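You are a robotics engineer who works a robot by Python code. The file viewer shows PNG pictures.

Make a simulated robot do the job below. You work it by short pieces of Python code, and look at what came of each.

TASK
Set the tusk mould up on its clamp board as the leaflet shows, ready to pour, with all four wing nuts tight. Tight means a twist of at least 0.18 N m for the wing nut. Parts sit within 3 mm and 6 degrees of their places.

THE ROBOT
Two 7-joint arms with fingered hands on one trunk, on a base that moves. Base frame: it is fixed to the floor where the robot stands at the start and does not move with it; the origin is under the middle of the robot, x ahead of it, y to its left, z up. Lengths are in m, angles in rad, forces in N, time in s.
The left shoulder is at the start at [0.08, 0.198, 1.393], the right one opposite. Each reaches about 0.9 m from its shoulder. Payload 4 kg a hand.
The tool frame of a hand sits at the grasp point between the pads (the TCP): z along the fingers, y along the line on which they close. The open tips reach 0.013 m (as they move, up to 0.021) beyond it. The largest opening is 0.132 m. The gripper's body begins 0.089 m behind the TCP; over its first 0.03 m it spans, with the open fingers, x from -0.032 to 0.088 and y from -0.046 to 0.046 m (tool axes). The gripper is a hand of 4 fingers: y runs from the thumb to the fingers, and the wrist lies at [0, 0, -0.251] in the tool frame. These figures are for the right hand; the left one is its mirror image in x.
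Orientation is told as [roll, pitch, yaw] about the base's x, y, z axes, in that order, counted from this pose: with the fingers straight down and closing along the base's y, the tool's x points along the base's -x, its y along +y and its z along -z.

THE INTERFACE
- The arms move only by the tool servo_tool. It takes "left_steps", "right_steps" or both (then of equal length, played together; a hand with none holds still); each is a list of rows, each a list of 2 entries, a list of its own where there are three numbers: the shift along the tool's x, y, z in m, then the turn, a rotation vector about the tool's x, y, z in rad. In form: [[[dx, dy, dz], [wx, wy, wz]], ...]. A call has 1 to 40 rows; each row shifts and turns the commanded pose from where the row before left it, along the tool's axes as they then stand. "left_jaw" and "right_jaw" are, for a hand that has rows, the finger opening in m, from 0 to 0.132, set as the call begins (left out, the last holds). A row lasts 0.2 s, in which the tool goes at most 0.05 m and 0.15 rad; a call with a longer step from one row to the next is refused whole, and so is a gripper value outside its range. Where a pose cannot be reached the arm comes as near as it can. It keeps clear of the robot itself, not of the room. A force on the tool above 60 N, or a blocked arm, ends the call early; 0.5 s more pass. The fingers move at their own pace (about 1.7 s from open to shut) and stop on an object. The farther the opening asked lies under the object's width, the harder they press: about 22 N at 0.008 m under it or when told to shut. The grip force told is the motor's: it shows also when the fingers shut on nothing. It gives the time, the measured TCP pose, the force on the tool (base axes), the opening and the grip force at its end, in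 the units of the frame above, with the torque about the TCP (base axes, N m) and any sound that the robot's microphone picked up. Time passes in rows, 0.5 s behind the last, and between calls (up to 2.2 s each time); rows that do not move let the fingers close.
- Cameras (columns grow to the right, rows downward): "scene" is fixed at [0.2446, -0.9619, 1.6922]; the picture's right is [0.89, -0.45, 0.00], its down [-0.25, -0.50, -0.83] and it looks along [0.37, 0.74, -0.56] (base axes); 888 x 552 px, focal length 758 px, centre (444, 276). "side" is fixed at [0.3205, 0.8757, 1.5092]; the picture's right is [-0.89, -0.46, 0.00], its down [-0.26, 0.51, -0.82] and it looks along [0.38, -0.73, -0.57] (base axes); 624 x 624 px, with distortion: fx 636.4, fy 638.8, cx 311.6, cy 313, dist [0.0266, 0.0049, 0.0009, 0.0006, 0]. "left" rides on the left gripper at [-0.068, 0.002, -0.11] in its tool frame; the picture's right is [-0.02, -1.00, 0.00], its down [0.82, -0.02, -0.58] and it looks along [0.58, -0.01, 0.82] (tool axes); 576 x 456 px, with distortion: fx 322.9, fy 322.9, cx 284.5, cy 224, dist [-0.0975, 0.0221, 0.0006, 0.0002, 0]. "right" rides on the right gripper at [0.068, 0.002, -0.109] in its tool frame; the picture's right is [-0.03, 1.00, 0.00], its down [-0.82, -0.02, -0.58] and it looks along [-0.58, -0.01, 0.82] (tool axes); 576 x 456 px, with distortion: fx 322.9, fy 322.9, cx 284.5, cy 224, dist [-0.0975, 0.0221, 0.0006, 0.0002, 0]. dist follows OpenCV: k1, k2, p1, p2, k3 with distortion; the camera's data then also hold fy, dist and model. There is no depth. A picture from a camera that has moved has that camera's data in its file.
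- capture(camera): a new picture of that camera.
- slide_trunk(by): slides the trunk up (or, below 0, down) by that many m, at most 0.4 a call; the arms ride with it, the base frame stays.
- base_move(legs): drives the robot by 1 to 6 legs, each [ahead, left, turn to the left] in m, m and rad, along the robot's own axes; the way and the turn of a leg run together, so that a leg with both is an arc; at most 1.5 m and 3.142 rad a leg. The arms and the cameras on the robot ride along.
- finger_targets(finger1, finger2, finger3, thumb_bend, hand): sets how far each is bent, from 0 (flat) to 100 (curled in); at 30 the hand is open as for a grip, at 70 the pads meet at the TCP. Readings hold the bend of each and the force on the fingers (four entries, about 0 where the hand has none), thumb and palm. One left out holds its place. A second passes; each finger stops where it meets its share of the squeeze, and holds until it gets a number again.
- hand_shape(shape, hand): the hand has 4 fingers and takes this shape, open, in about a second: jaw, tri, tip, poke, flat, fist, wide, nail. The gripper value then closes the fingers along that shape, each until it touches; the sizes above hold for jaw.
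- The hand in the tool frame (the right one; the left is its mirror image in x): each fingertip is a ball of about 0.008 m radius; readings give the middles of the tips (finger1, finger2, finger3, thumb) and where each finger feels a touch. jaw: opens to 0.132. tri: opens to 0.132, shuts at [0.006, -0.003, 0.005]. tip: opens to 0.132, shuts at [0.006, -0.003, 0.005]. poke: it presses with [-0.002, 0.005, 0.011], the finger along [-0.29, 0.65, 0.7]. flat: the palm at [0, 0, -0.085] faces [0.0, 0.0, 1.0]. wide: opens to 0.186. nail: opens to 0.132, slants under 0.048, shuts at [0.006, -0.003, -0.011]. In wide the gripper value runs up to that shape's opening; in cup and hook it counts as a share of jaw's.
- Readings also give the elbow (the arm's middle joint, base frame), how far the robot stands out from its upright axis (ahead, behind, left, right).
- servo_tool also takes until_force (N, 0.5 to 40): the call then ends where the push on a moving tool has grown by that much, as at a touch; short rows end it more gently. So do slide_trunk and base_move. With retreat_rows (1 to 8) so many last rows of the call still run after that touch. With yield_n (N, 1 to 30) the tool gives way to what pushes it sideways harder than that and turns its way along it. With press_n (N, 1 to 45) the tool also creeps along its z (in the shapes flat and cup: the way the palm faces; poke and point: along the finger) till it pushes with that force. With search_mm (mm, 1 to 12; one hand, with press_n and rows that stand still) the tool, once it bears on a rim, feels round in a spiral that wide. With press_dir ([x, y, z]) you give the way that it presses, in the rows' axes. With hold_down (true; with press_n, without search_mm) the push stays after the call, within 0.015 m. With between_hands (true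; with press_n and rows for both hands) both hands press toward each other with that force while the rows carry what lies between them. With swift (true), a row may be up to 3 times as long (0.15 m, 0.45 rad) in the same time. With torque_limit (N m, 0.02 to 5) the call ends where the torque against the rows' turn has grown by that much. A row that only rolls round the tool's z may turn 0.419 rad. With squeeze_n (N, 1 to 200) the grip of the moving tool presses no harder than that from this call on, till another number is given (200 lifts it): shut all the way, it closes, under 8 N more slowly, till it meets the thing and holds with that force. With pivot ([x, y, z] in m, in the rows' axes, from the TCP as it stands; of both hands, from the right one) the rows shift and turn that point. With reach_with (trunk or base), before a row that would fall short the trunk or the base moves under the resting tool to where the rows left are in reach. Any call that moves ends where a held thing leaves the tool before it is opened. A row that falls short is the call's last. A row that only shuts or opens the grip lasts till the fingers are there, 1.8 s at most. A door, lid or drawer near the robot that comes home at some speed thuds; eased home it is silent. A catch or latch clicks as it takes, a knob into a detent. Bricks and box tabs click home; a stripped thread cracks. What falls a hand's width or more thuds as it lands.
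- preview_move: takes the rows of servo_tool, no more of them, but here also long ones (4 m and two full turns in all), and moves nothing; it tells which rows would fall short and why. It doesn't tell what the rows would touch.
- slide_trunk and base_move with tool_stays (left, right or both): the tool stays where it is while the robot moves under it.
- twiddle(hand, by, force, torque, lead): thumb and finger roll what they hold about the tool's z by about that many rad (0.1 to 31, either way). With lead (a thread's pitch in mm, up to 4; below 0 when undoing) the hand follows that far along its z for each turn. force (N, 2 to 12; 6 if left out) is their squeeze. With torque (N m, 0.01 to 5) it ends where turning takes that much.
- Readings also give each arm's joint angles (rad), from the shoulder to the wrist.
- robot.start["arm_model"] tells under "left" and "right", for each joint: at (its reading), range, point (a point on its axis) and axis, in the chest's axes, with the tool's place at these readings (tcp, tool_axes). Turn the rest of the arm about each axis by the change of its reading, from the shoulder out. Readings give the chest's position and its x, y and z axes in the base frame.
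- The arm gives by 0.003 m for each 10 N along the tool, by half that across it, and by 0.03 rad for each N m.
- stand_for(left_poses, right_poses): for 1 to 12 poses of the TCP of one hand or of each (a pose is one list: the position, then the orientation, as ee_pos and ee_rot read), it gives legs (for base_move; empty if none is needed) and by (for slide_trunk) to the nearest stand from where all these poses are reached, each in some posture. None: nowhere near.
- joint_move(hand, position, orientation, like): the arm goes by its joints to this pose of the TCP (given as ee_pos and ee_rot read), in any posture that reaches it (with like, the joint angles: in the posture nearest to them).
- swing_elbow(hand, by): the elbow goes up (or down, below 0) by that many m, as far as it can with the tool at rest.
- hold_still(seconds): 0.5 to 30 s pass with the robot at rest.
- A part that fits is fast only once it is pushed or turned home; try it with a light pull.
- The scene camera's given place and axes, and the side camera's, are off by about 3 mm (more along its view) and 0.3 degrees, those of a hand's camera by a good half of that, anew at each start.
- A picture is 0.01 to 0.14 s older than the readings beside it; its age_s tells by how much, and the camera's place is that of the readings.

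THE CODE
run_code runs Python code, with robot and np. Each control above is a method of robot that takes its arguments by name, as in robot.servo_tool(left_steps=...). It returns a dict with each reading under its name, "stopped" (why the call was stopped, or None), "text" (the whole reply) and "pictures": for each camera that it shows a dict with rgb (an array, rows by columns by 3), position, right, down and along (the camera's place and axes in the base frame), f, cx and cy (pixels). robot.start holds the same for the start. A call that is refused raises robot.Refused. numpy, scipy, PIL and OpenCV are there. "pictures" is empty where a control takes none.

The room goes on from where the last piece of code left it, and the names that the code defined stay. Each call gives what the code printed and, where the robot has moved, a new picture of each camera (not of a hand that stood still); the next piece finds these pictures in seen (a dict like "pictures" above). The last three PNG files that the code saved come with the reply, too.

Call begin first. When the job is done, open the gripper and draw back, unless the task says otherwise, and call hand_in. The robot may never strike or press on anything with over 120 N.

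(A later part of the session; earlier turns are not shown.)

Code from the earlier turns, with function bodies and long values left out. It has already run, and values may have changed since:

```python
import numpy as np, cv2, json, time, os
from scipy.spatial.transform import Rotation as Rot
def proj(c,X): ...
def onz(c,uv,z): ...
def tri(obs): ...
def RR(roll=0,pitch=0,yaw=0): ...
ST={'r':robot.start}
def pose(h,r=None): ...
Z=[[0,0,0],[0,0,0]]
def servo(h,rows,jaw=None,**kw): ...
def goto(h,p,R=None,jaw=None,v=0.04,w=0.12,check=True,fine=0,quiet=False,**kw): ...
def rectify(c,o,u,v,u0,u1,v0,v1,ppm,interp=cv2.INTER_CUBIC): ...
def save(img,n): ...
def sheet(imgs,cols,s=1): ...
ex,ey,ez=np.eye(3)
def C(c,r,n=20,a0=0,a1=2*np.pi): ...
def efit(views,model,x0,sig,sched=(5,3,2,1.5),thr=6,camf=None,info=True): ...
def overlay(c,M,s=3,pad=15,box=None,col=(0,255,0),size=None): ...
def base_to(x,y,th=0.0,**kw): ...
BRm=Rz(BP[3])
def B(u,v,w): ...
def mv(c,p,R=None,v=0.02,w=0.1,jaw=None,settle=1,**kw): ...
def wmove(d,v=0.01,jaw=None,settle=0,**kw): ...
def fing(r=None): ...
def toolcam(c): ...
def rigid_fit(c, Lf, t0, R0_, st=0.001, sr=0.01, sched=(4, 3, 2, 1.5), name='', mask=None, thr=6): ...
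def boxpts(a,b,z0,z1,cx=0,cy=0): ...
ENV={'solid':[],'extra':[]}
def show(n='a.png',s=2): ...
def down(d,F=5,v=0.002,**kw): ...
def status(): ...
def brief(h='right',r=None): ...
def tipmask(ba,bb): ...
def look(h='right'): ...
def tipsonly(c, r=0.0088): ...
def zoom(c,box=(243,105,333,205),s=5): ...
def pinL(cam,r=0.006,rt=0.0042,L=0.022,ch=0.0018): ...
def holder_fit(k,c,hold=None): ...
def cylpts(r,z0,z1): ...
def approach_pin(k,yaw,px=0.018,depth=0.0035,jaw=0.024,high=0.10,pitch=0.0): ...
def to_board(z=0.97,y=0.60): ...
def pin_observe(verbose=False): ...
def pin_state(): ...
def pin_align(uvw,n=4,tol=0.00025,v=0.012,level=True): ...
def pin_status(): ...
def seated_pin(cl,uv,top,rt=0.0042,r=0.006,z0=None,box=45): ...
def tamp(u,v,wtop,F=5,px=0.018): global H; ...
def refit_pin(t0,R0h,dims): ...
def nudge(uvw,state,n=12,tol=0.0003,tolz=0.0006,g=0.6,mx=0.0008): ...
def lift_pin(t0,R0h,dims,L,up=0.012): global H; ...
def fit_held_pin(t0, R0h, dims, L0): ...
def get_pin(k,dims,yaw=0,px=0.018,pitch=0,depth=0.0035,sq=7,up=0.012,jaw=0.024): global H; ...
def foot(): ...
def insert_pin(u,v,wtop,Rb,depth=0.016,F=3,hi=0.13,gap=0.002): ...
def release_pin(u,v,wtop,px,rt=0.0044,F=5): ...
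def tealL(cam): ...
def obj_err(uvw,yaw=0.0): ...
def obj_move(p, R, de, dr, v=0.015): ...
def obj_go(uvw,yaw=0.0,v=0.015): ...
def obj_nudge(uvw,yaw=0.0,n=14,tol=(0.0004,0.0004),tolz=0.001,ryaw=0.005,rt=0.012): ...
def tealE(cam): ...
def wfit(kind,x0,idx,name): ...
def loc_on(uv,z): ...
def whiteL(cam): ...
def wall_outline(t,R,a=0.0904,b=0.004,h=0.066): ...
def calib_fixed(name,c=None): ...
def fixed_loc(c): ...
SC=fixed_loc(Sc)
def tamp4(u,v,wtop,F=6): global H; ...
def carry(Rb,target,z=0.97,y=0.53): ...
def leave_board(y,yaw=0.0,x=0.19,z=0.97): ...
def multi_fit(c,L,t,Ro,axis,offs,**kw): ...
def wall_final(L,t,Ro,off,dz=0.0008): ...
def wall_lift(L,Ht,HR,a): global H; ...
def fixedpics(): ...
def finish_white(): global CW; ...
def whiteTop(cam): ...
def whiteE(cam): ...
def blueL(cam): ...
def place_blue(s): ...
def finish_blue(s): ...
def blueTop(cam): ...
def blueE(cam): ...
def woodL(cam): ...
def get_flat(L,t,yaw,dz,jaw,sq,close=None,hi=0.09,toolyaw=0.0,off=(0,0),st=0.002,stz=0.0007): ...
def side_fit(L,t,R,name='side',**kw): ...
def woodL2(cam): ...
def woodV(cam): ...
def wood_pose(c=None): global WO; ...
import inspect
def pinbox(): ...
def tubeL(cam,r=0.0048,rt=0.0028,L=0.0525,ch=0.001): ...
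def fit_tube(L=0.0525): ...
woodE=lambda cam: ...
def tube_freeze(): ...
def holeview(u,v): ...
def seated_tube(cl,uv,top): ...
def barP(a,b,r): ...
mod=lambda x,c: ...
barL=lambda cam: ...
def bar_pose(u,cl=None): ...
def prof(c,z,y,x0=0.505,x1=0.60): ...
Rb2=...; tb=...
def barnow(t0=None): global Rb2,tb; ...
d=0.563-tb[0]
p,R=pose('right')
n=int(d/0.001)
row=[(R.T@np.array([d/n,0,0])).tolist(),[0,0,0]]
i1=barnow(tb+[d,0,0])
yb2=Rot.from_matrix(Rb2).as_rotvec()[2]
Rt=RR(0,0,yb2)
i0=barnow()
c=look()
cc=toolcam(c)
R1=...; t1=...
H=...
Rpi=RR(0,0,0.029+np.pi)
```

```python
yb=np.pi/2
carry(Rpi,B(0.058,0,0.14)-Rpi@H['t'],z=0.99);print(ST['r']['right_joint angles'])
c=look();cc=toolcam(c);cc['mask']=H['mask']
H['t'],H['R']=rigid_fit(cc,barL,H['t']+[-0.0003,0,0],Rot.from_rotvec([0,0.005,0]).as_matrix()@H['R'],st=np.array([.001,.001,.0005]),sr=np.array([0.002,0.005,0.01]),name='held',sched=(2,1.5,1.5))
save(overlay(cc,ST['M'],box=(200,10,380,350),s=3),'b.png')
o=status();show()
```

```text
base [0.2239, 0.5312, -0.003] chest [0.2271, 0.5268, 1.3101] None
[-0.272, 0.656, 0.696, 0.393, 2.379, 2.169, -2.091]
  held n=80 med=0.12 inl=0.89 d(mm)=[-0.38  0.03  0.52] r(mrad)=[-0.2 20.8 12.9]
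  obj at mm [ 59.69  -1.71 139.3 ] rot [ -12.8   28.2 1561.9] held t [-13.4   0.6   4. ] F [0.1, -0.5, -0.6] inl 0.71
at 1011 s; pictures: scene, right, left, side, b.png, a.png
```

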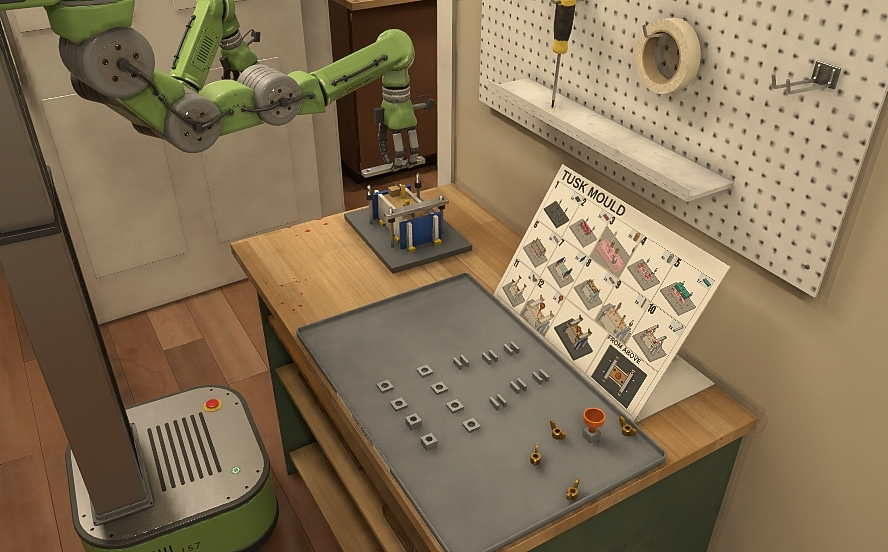

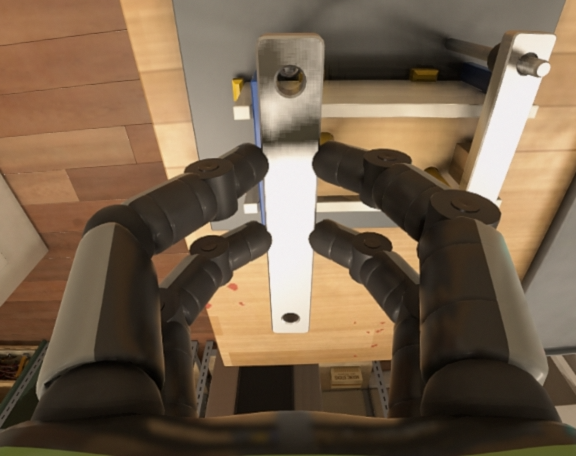

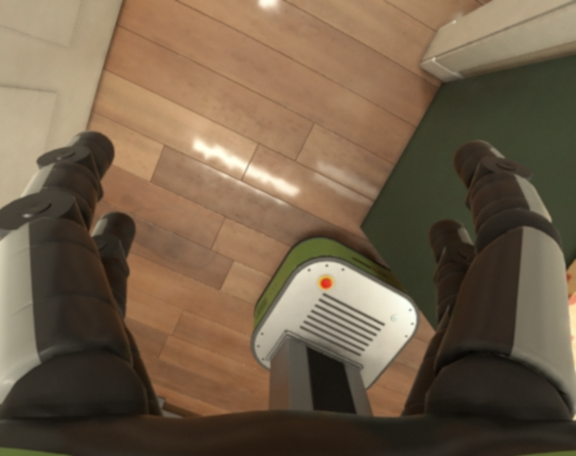

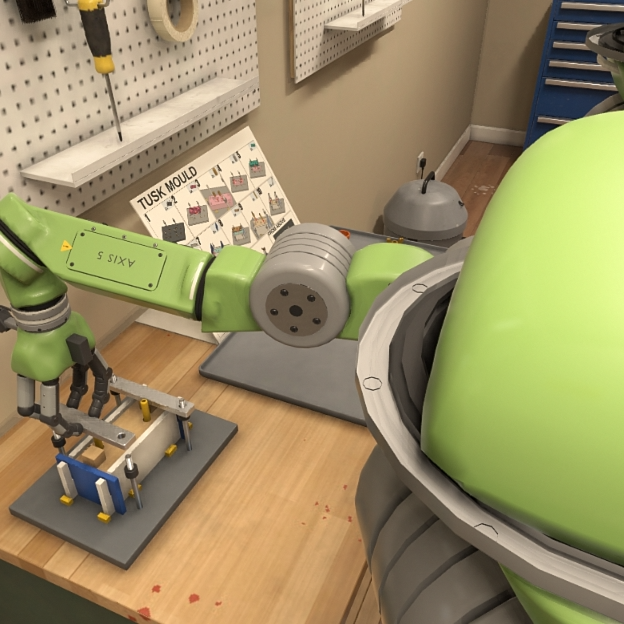

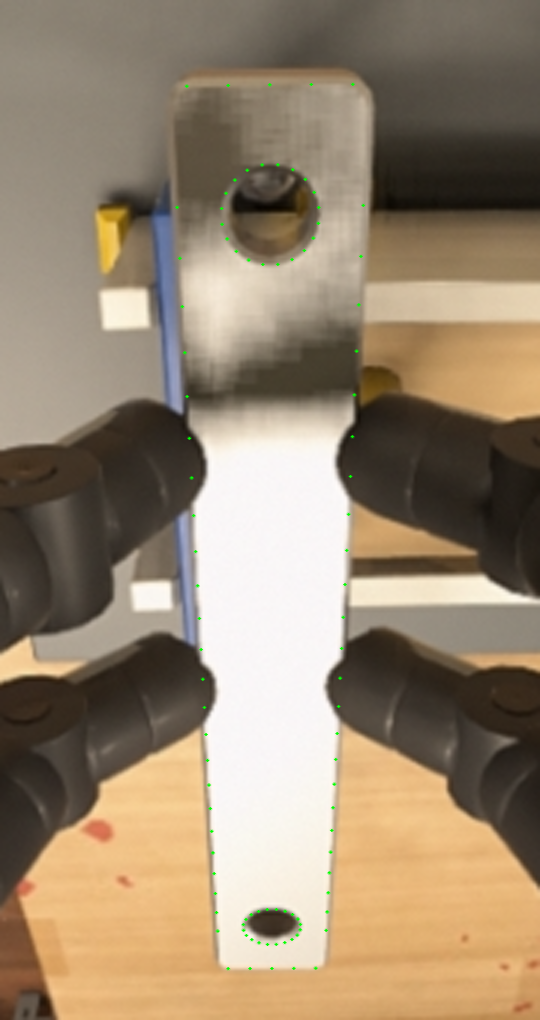

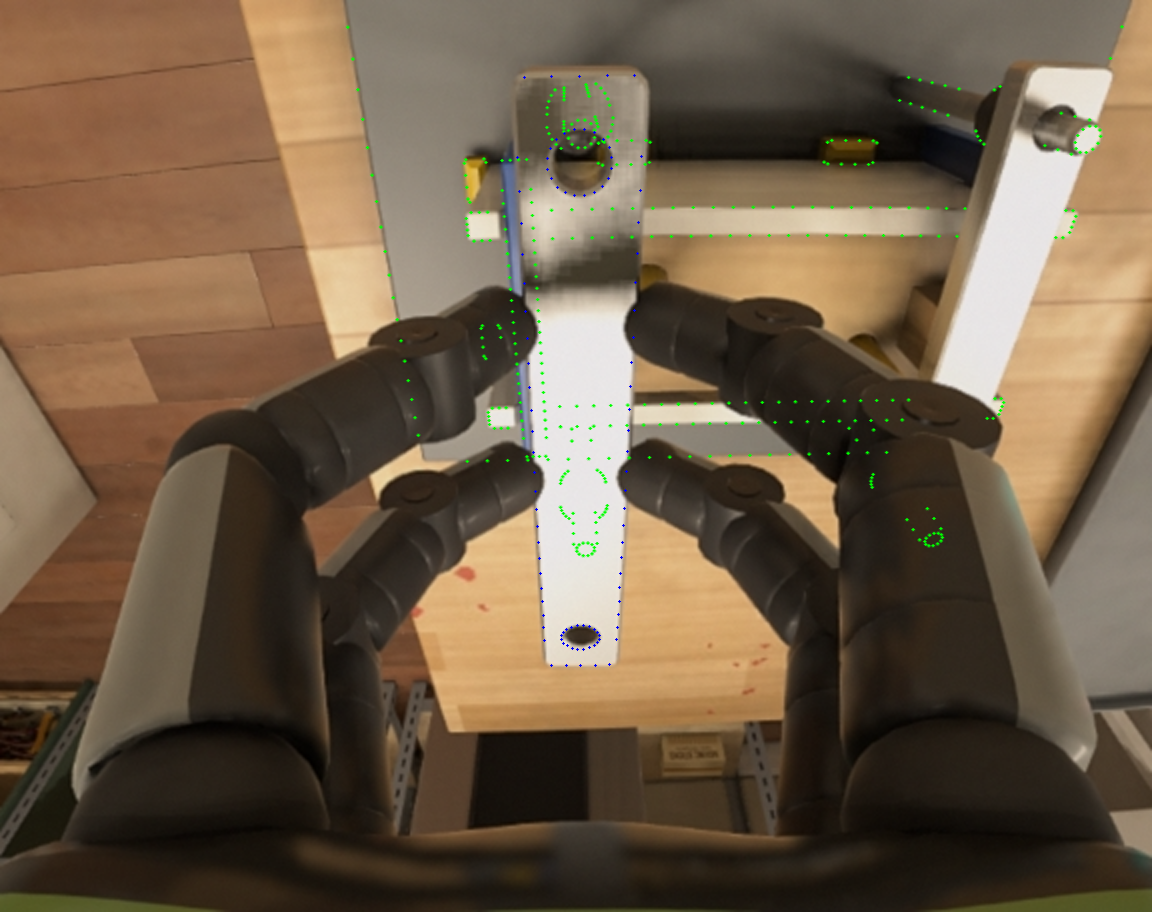

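```python
fing();H['st']=0.0004;H['sr']=np.array([0.0003,0.003,0.003])
obj_go([0.058,0,0.122],yb);status()
obj_go([0.058,0,0.1145],yb,v=0.004)
ok=obj_nudge([0.058,0,0.114],yb,ryaw=0.004,tol=(0.00035,0.00035));status();print(Rot.from_matrix(H['R']).as_rotvec())
ims=[zoom(ST['c'],(245,25,335,115),5)]
if ok:
    r=down(0.014,F=4,v=0.001);status();fing();ims.append(zoom(ST['c'],(245,25,335,115),5))
    if not r['stopped']:
        r=down(0.02,F=4,v=0.0015);status();fing();ims.append(zoom(ST['c'],(245,25,335,115),5))
save(sheet(ims,3),'b.png')
```

```text
fingers [14.0, 14.1, 12.9, 0.1, 15.3, 0.1] [[17.9, 17.5, 5.3], [-18.3, 16.0, 5.1], [-17.9, -15.9, 3.9], [18.7, -14.7, 4.0]]
  obj at mm [ 58.63   0.17 121.95] rot [   2.     6.  1571.2] held t [-13.4   0.6   4. ] F [-0.5, -0.9, -0.8] inl 0.75
  nudge True 1 [-0.1, 0.1, 0.0, 4.8, 0.8, -0.7] [-0.1, 0.1, 0.0, 4.8, 0.8, -0.7] n 120 inl 0.72
  obj at mm [ 57.88   0.17 114.01] rot [   4.2   -2.9 1570.2] held t [-13.4   0.6   4. ] F [0.2, 0.0, -0.5] inl 0.71
[ 0.0191 -3.1141  0.002 ]
t=1015.7 right p=[0.8659 0.4853 0.9004] rot=[-0.006 -0.031 -3.102] F=[0.1, -0.2, 0.2] T=[0.02, 0.0, 0.01] w=0.0188 g=16.0 stop=
  obj at mm [ 58.95   0.32 100.7 ] rot [   2.7    6.7 1573.7] held t [-13.3   0.5   4.2] F [0.1, -0.2, 0.2] inl 0.72
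   fingers [14.6, 13.8, 12.9, 0.0, 15.5, 0.1] [[18.1, 17.4, 3.6], [-18.4, 15.5, 4.3], [-17.9, -15.9, 3.9], [18.7, -14.7, 4.0]]
t=1018.3 right p=[0.865  0.4851 0.8898] rot=[-0.006 -0.031 -3.102] F=[1.7, 0.9, 1.2] T=[0.03, 0.0, -0.03] w=0.0189 g=16.5 stop=stopped in row 10 (right hand): the force on the tool changed by as much as
  obj at mm [58.39  0.43 90.18] rot [  -9.1    9.6 1572.5] held t [-13.3   0.4   4.1] F [1.7, 0.9, 1.2] inl 0.73
   fingers [15.0, 13.8, 13.6, 0.0, 15.8, 0.0] [[18.1, 17.4, 3.6], [-18.4, 15.5, 4.3], [-17.9, -15.9, 3.9], [18.7, -14.7, 4.0]]
at 1018 s; pictures: scene, right, side, b.png
```

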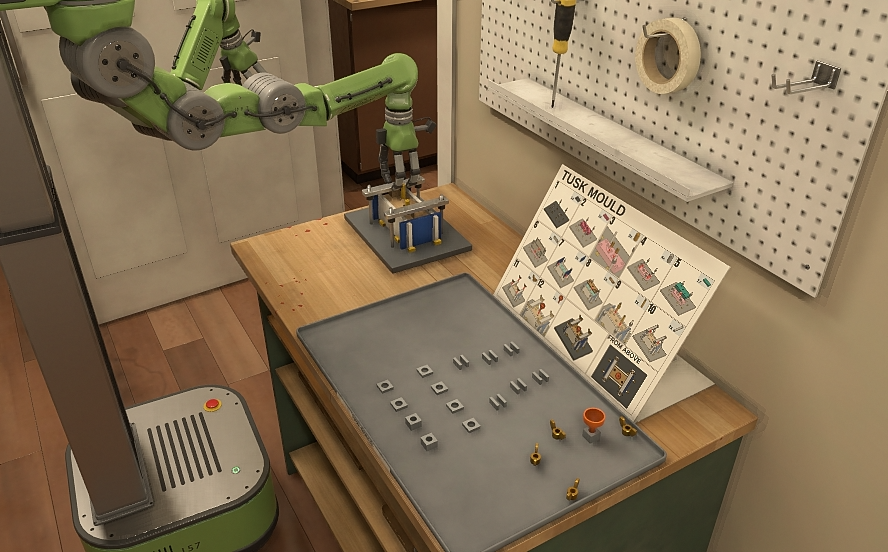

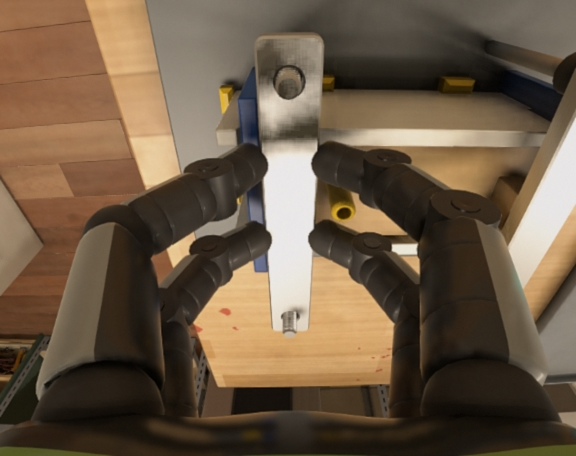

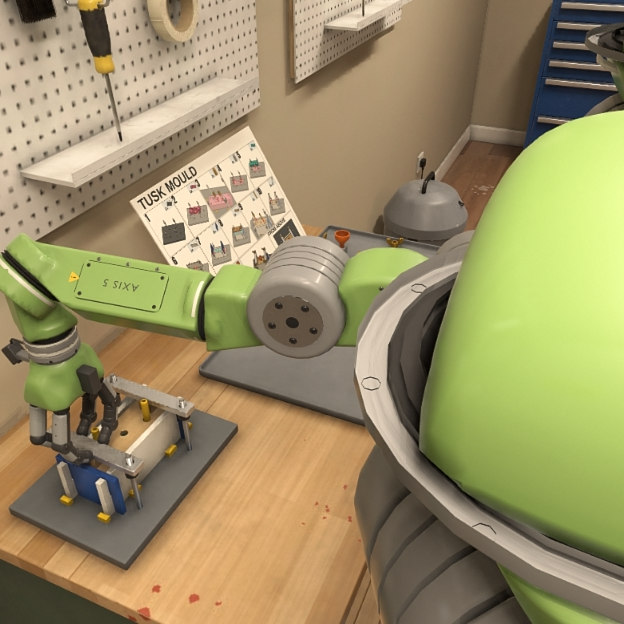

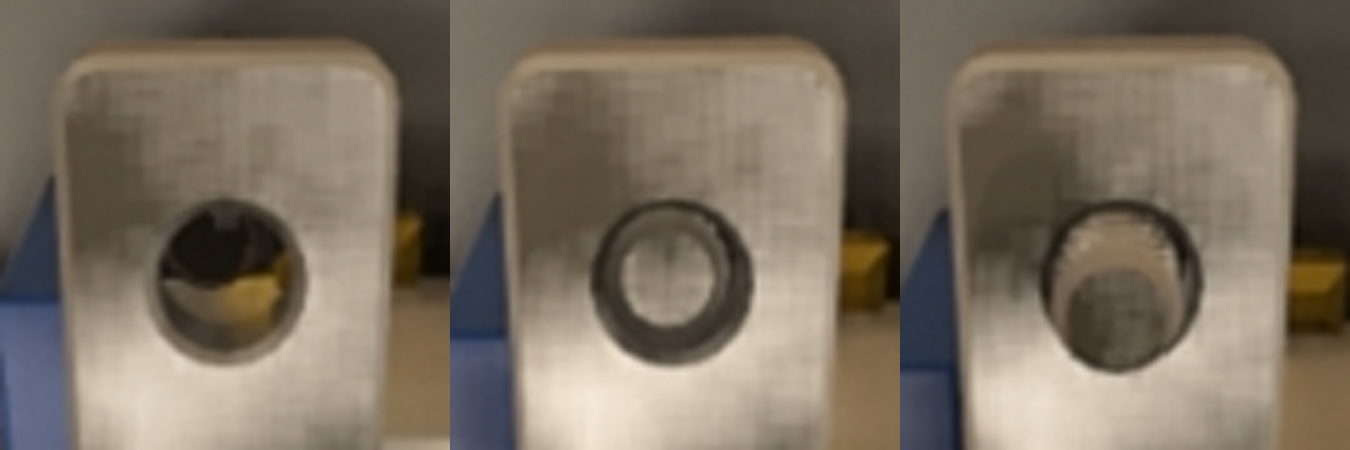

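```python
servo('right',[Z]*5,press_n=3);brief();status()
servo('right',[Z,Z],0.028);wmove([0,0,0.035],v=0.005,settle=1);H={}
i0=bar_pose(0.058)
ENV['solid'].append(((0.0472,-0.0758,0.079),(0.0688,0.0758,0.089)))
p,R=pose('right');goto('right',[p[0],p[1],0.99],R,v=0.02,quiet=True)
goto('right',[0.76,0.36,0.99],RR(0,0,1.6),v=0.03,quiet=True)
a,b=fixedpics();save(sheet([zoom(a,(340,160,480,280),5),zoom(b,(20,360,240,560),3)],2),'b.png')
goto('right',[0.74,0.36,0.99],RR(0,0,0),v=0.03,quiet=True)
base_to(0.2,-0.1);print(ST['r']['right_joint angles'])
NV=[]
for X in([0.765,-0.335,0.90],[0.80,-0.275,0.90]):
    goto('right',X,RR(0,0,0),v=0.025,jaw=0.10);servo('right',[Z]*3);NV.append(look())
save(sheet([c['rgb'] for c in NV],2,1.6),'a.png')
```

```text
t=1019.5 right p=[0.865  0.4851 0.8896] rot=[-0.006 -0.031 -3.102] F=[1.22, 0.49, 1.9] T=[0.01, 0.0, -0.03] w=0.0189 g=16.3 stop=
  obj at mm [58.38  0.42 90.17] rot [  -8.4    8.9 1573. ] held t [-13.2   0.4   4.1] F [1.4, 0.4, 1.7] inl 0.73
  bar [58.61  0.06 91.06] [-21.   1.   0.] inl 0.75
base [0.2006, -0.1024, -0.01] chest [0.2026, -0.1049, 1.3188] None
[-0.07, -0.152, 1.433, 0.749, 1.958, 2.74, 0.447]
t=1036.8 right p=[ 0.7655 -0.3347  0.8992] rot=[-0.002  0.    -0.007] F=[-0.1, -0.3, 0.4] T=[-0.01, 0.02, -0.03] w=0.0975 g=0.0 stop=
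t=1038.5 right p=[ 0.7995 -0.2742  0.9007] rot=[ 0.001  0.001 -0.001] F=[-1.1, 0.0, 0.8] T=[-0.02, -0.05, 0.0] w=0.0976 g=0.0 stop=
at 1039 s; pictures: scene, right, left, side, b.png, a.png
```

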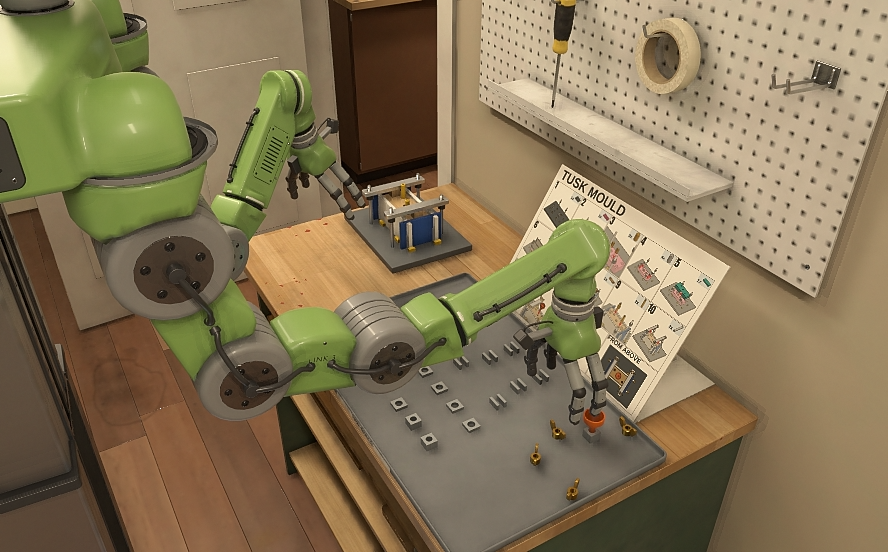

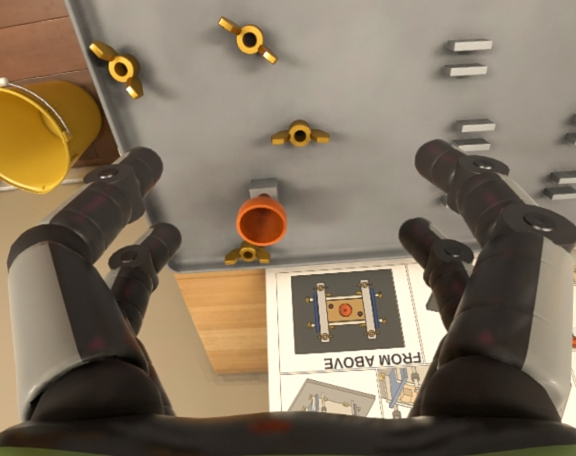

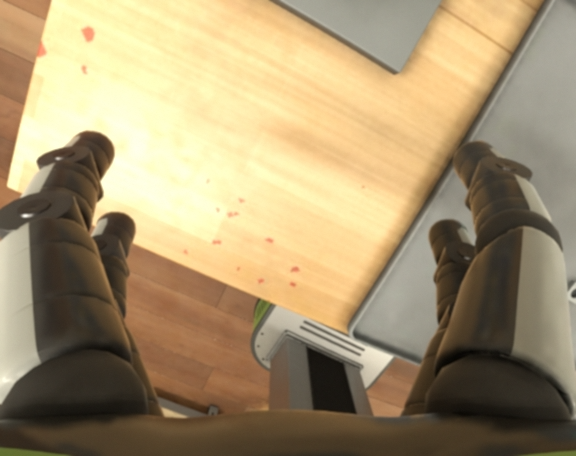

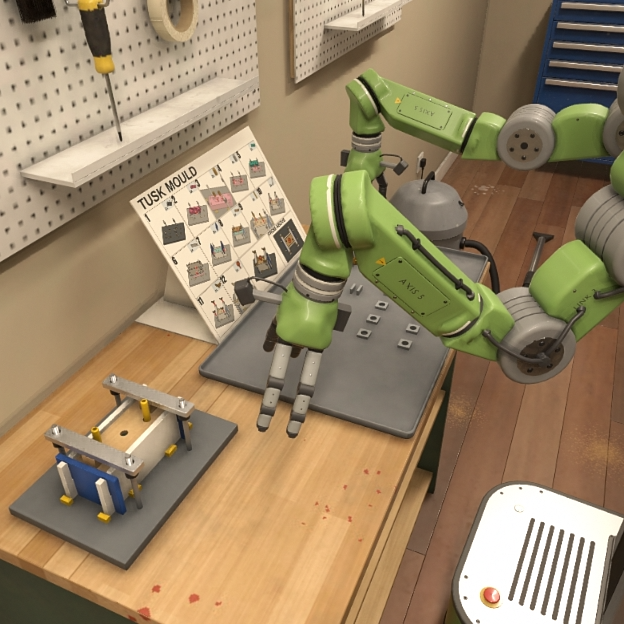

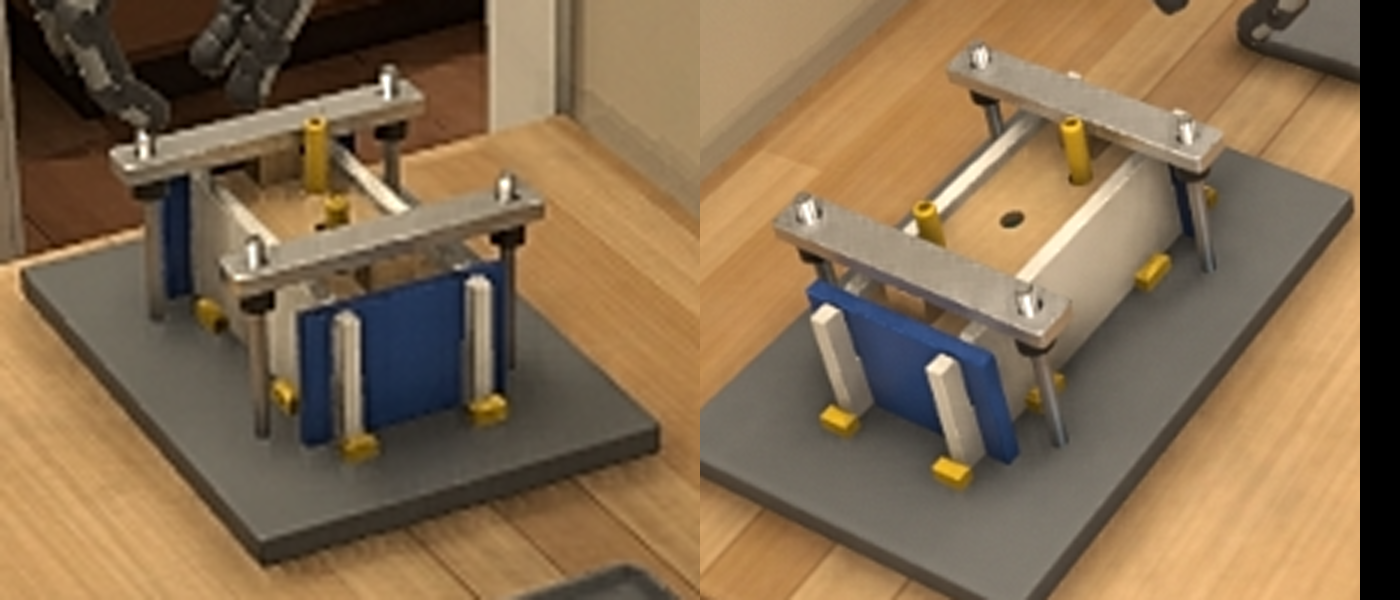

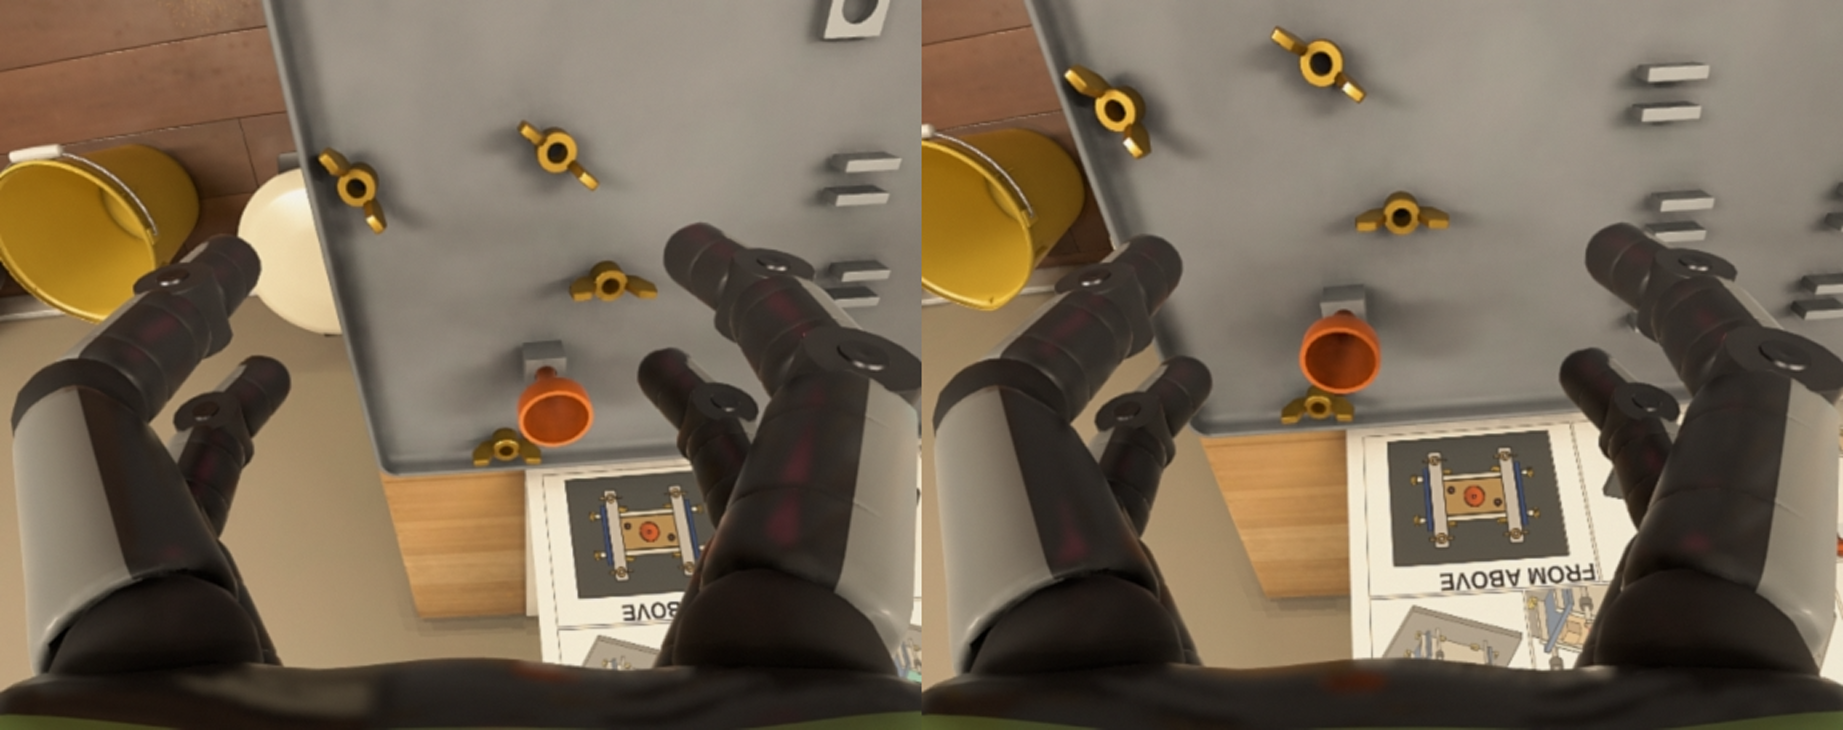

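```python
N0=[(0.746,-0.2957),(0.8068,-0.2661),(0.75,-0.375),(0.905,-0.31)]
for X in([0.70,-0.266,0.845],[0.745,-0.27,0.85],[0.80,-0.255,0.868]):
    p,R=pose('right')
    goto('right',[X[0],X[1],max(X[2],p[2]) if X[0]>0.79 else p[2]],RR(0,0,0),v=0.02,jaw=0.085,quiet=True) if X[0]<0.72 else None
    if X[0]>0.79: goto('right',[p[0],p[1],0.875],RR(0,0,0),v=0.02,quiet=True)
    goto('right',X,RR(0,0,0),v=0.015,jaw=0.085);servo('right',[Z]*2);NV.append(look())
def zc(c,X,h=35,s=6):
    u,v=proj(c,np.array(X))[0];u=int(np.clip(u,h,576-h));v=int(np.clip(v,h,456-h));return zoom(c,(u-h,v-h,u+h,v+h),s)
save(sheet([zc(c,[*N0[k],0.795],50,4.5) for k in(1,0) for c in NV[2:]],3),'a.png')
```

```text
t=1042.0 right p=[ 0.7017 -0.2673  0.8458] rot=[0.002 0.004 0.004] F=[0.6, 0.4, 0.8] T=[-0.01, -0.02, 0.01] w=0.0833 g=0.0 stop=
t=1043.4 right p=[ 0.7447 -0.2692  0.8482] rot=[ 0.001  0.006 -0.005] F=[-0.2, -0.3, -0.2] T=[-0.02, 0.03, -0.01] w=0.0833 g=0.0 stop=
t=1046.0 right p=[ 0.8    -0.2545  0.8686] rot=[-0.005  0.003  0.003] F=[-0.2, 0.9, 0.5] T=[-0.03, 0.0, 0.0] w=0.0833 g=0.1 stop=
at 1046 s; pictures: scene, right, side, a.png
```

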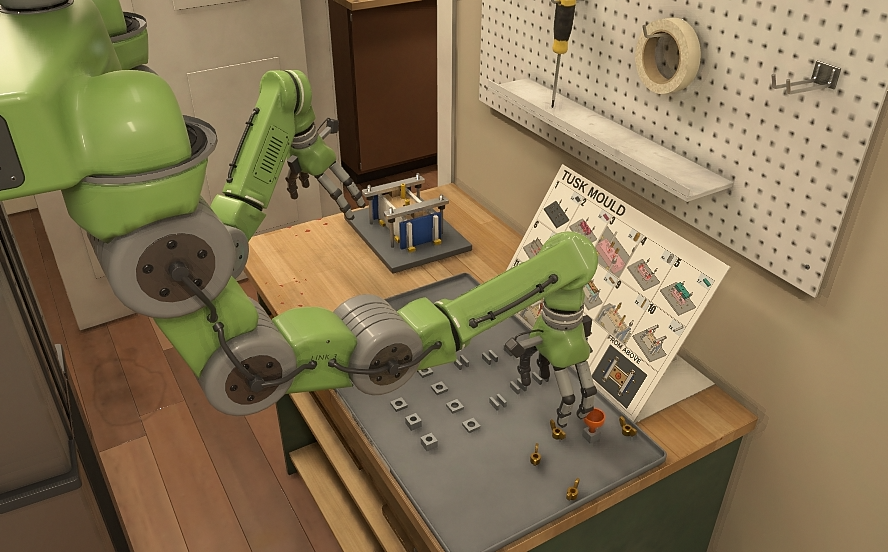

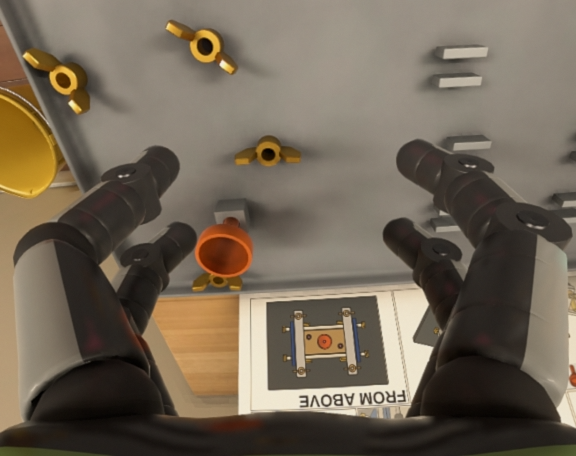

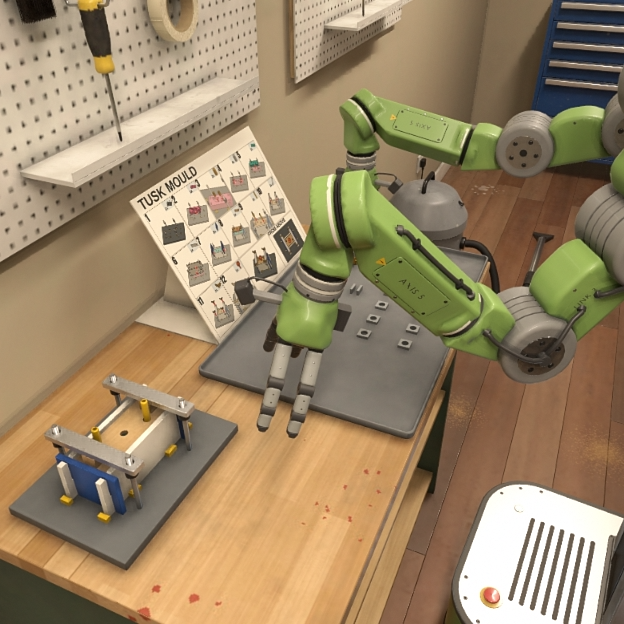

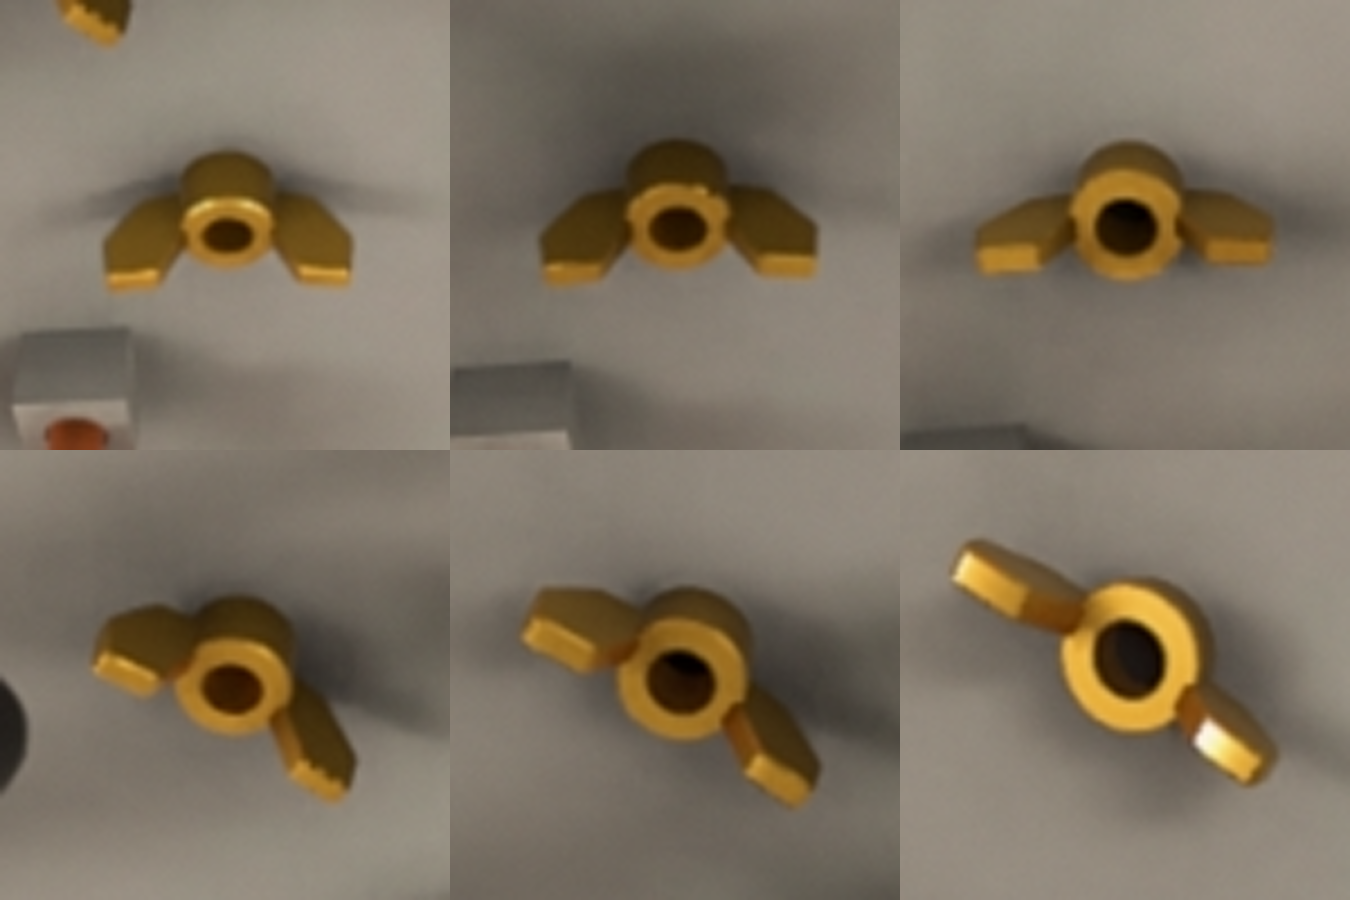

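```python
c=NV[2]
def hubM(x,c,z0=0.783):
    an=np.arctan2(*(c['position']-x[:3])[1::-1])
    return np.vstack([C(x[:3],x[3],20),C(x[:3],x[4],20),C((x[0],x[1],z0),x[4],10,an-0.9,an+0.9)])
x=efit(NV[2:],hubM,[*N0[1],0.7955,0.0042,0.008],[.002,.002,.002,.0005,.001],sched=(6,4,2,1.5))
ims=[]
for c in NV[2:4]:
    im=np.ascontiguousarray(rectify(c,np.array([x[0]-0.002,x[1],0.783]),ey,-ez,-0.028,0.028,-0.032,0.004,20000))
    for k in range(-25,26,5): cv2.line(im,(int((k+28)*20),0),(int((k+28)*20),im.shape[0]),(0,255,255),1)
    for k in range(0,31,5): cv2.line(im,(0,int((32-k)*20)),(im.shape[1],int((32-k)*20)),(0,255,255),1)
    ims.append(im)
save(sheet(ims,1),'a.png')
```

```text
fit n=148 med=0.28 inl=0.54 [ 0.8063 -0.2662  0.7959  0.0041  0.0075]
at 1046 s; pictures: a.png
```

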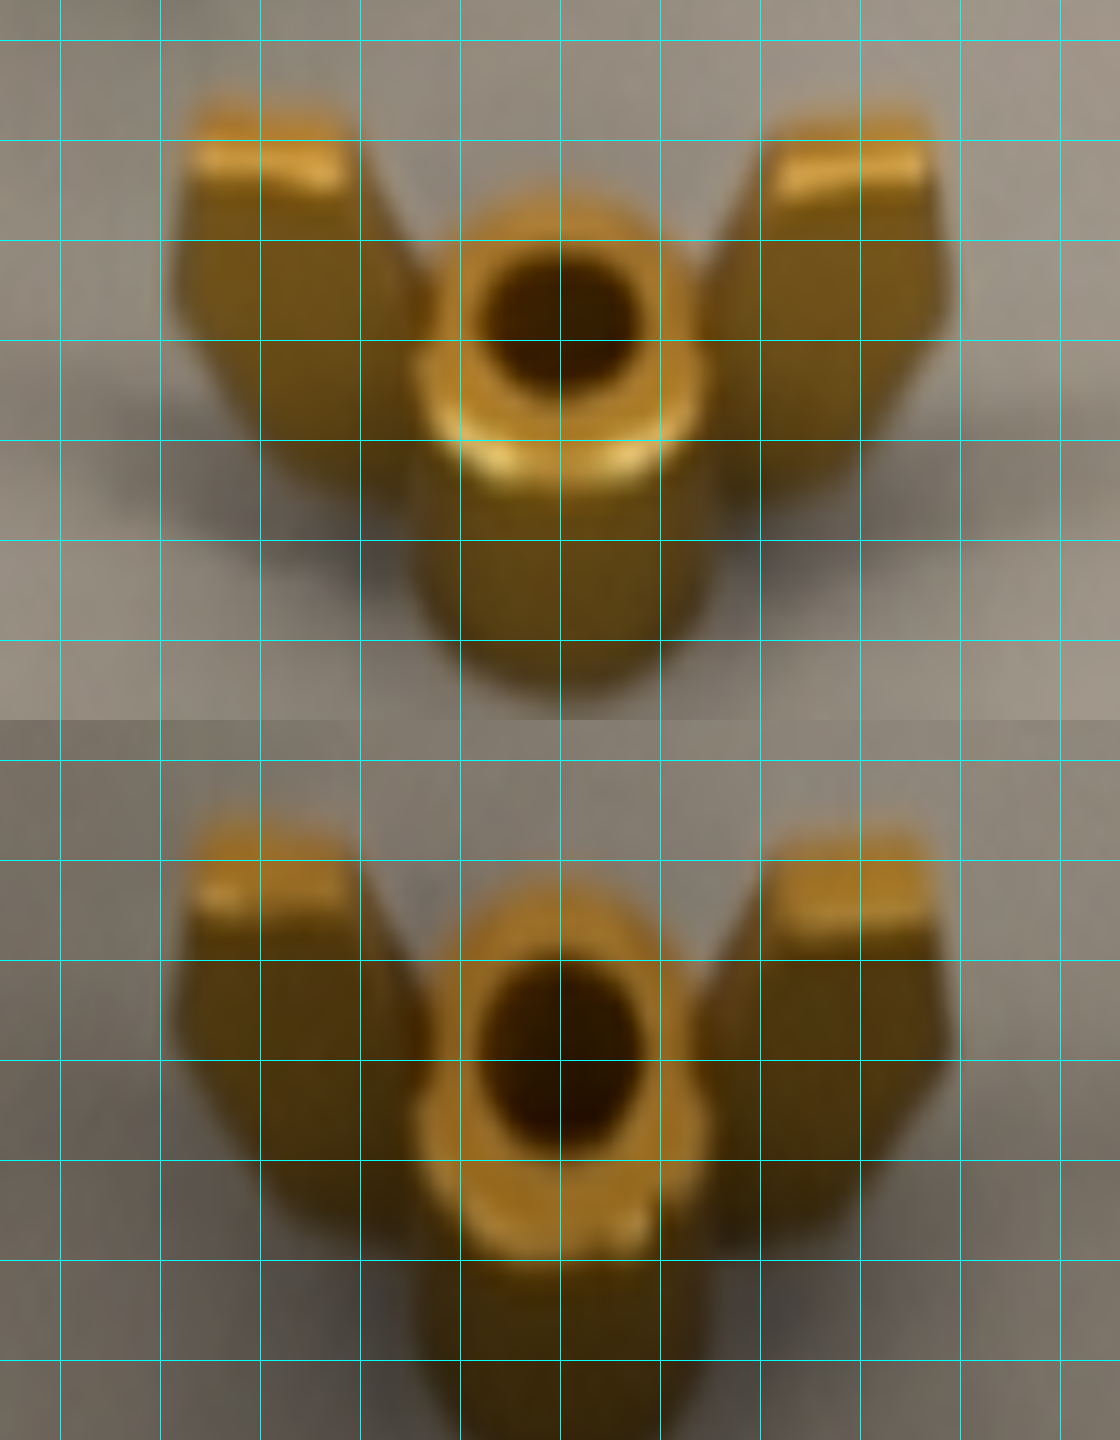

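```python
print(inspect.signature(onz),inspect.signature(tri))
print('shelf',[np.round(onz(SC,np.array(q),1.16),3) for q in[(688,198),(732,184)]])
print('leaflet foot',[np.round(onz(SC,np.array(q),0.78),3) for q in[(637,421),(715,385)]])
p,R=pose('right');goto('right',[p[0],p[1],0.91],R,v=0.02,quiet=True)
for X,yaw in(([0.86,-0.35,0.91],0),([0.885,-0.33,0.905],0),([0.85,-0.33,0.92],1.58)):
    goto('right',X,RR(0,0,yaw),v=0.02,jaw=0.07);servo('right',[Z]*2);NV.append(look())
save(sheet([c['rgb'] for c in NV[-3:]],2,1.6),'a.png')
```

```text
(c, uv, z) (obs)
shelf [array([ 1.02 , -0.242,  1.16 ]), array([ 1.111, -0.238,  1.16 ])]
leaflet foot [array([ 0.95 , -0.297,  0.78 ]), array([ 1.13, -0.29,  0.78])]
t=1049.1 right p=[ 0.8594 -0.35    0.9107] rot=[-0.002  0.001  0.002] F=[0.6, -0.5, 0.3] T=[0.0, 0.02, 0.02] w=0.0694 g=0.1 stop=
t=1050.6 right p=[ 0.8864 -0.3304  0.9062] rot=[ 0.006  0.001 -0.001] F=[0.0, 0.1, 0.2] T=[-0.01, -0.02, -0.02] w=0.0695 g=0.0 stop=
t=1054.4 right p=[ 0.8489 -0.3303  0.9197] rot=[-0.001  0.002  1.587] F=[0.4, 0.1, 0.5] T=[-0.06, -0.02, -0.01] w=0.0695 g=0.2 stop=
at 1055 s; pictures: scene, right, side, a.png
```

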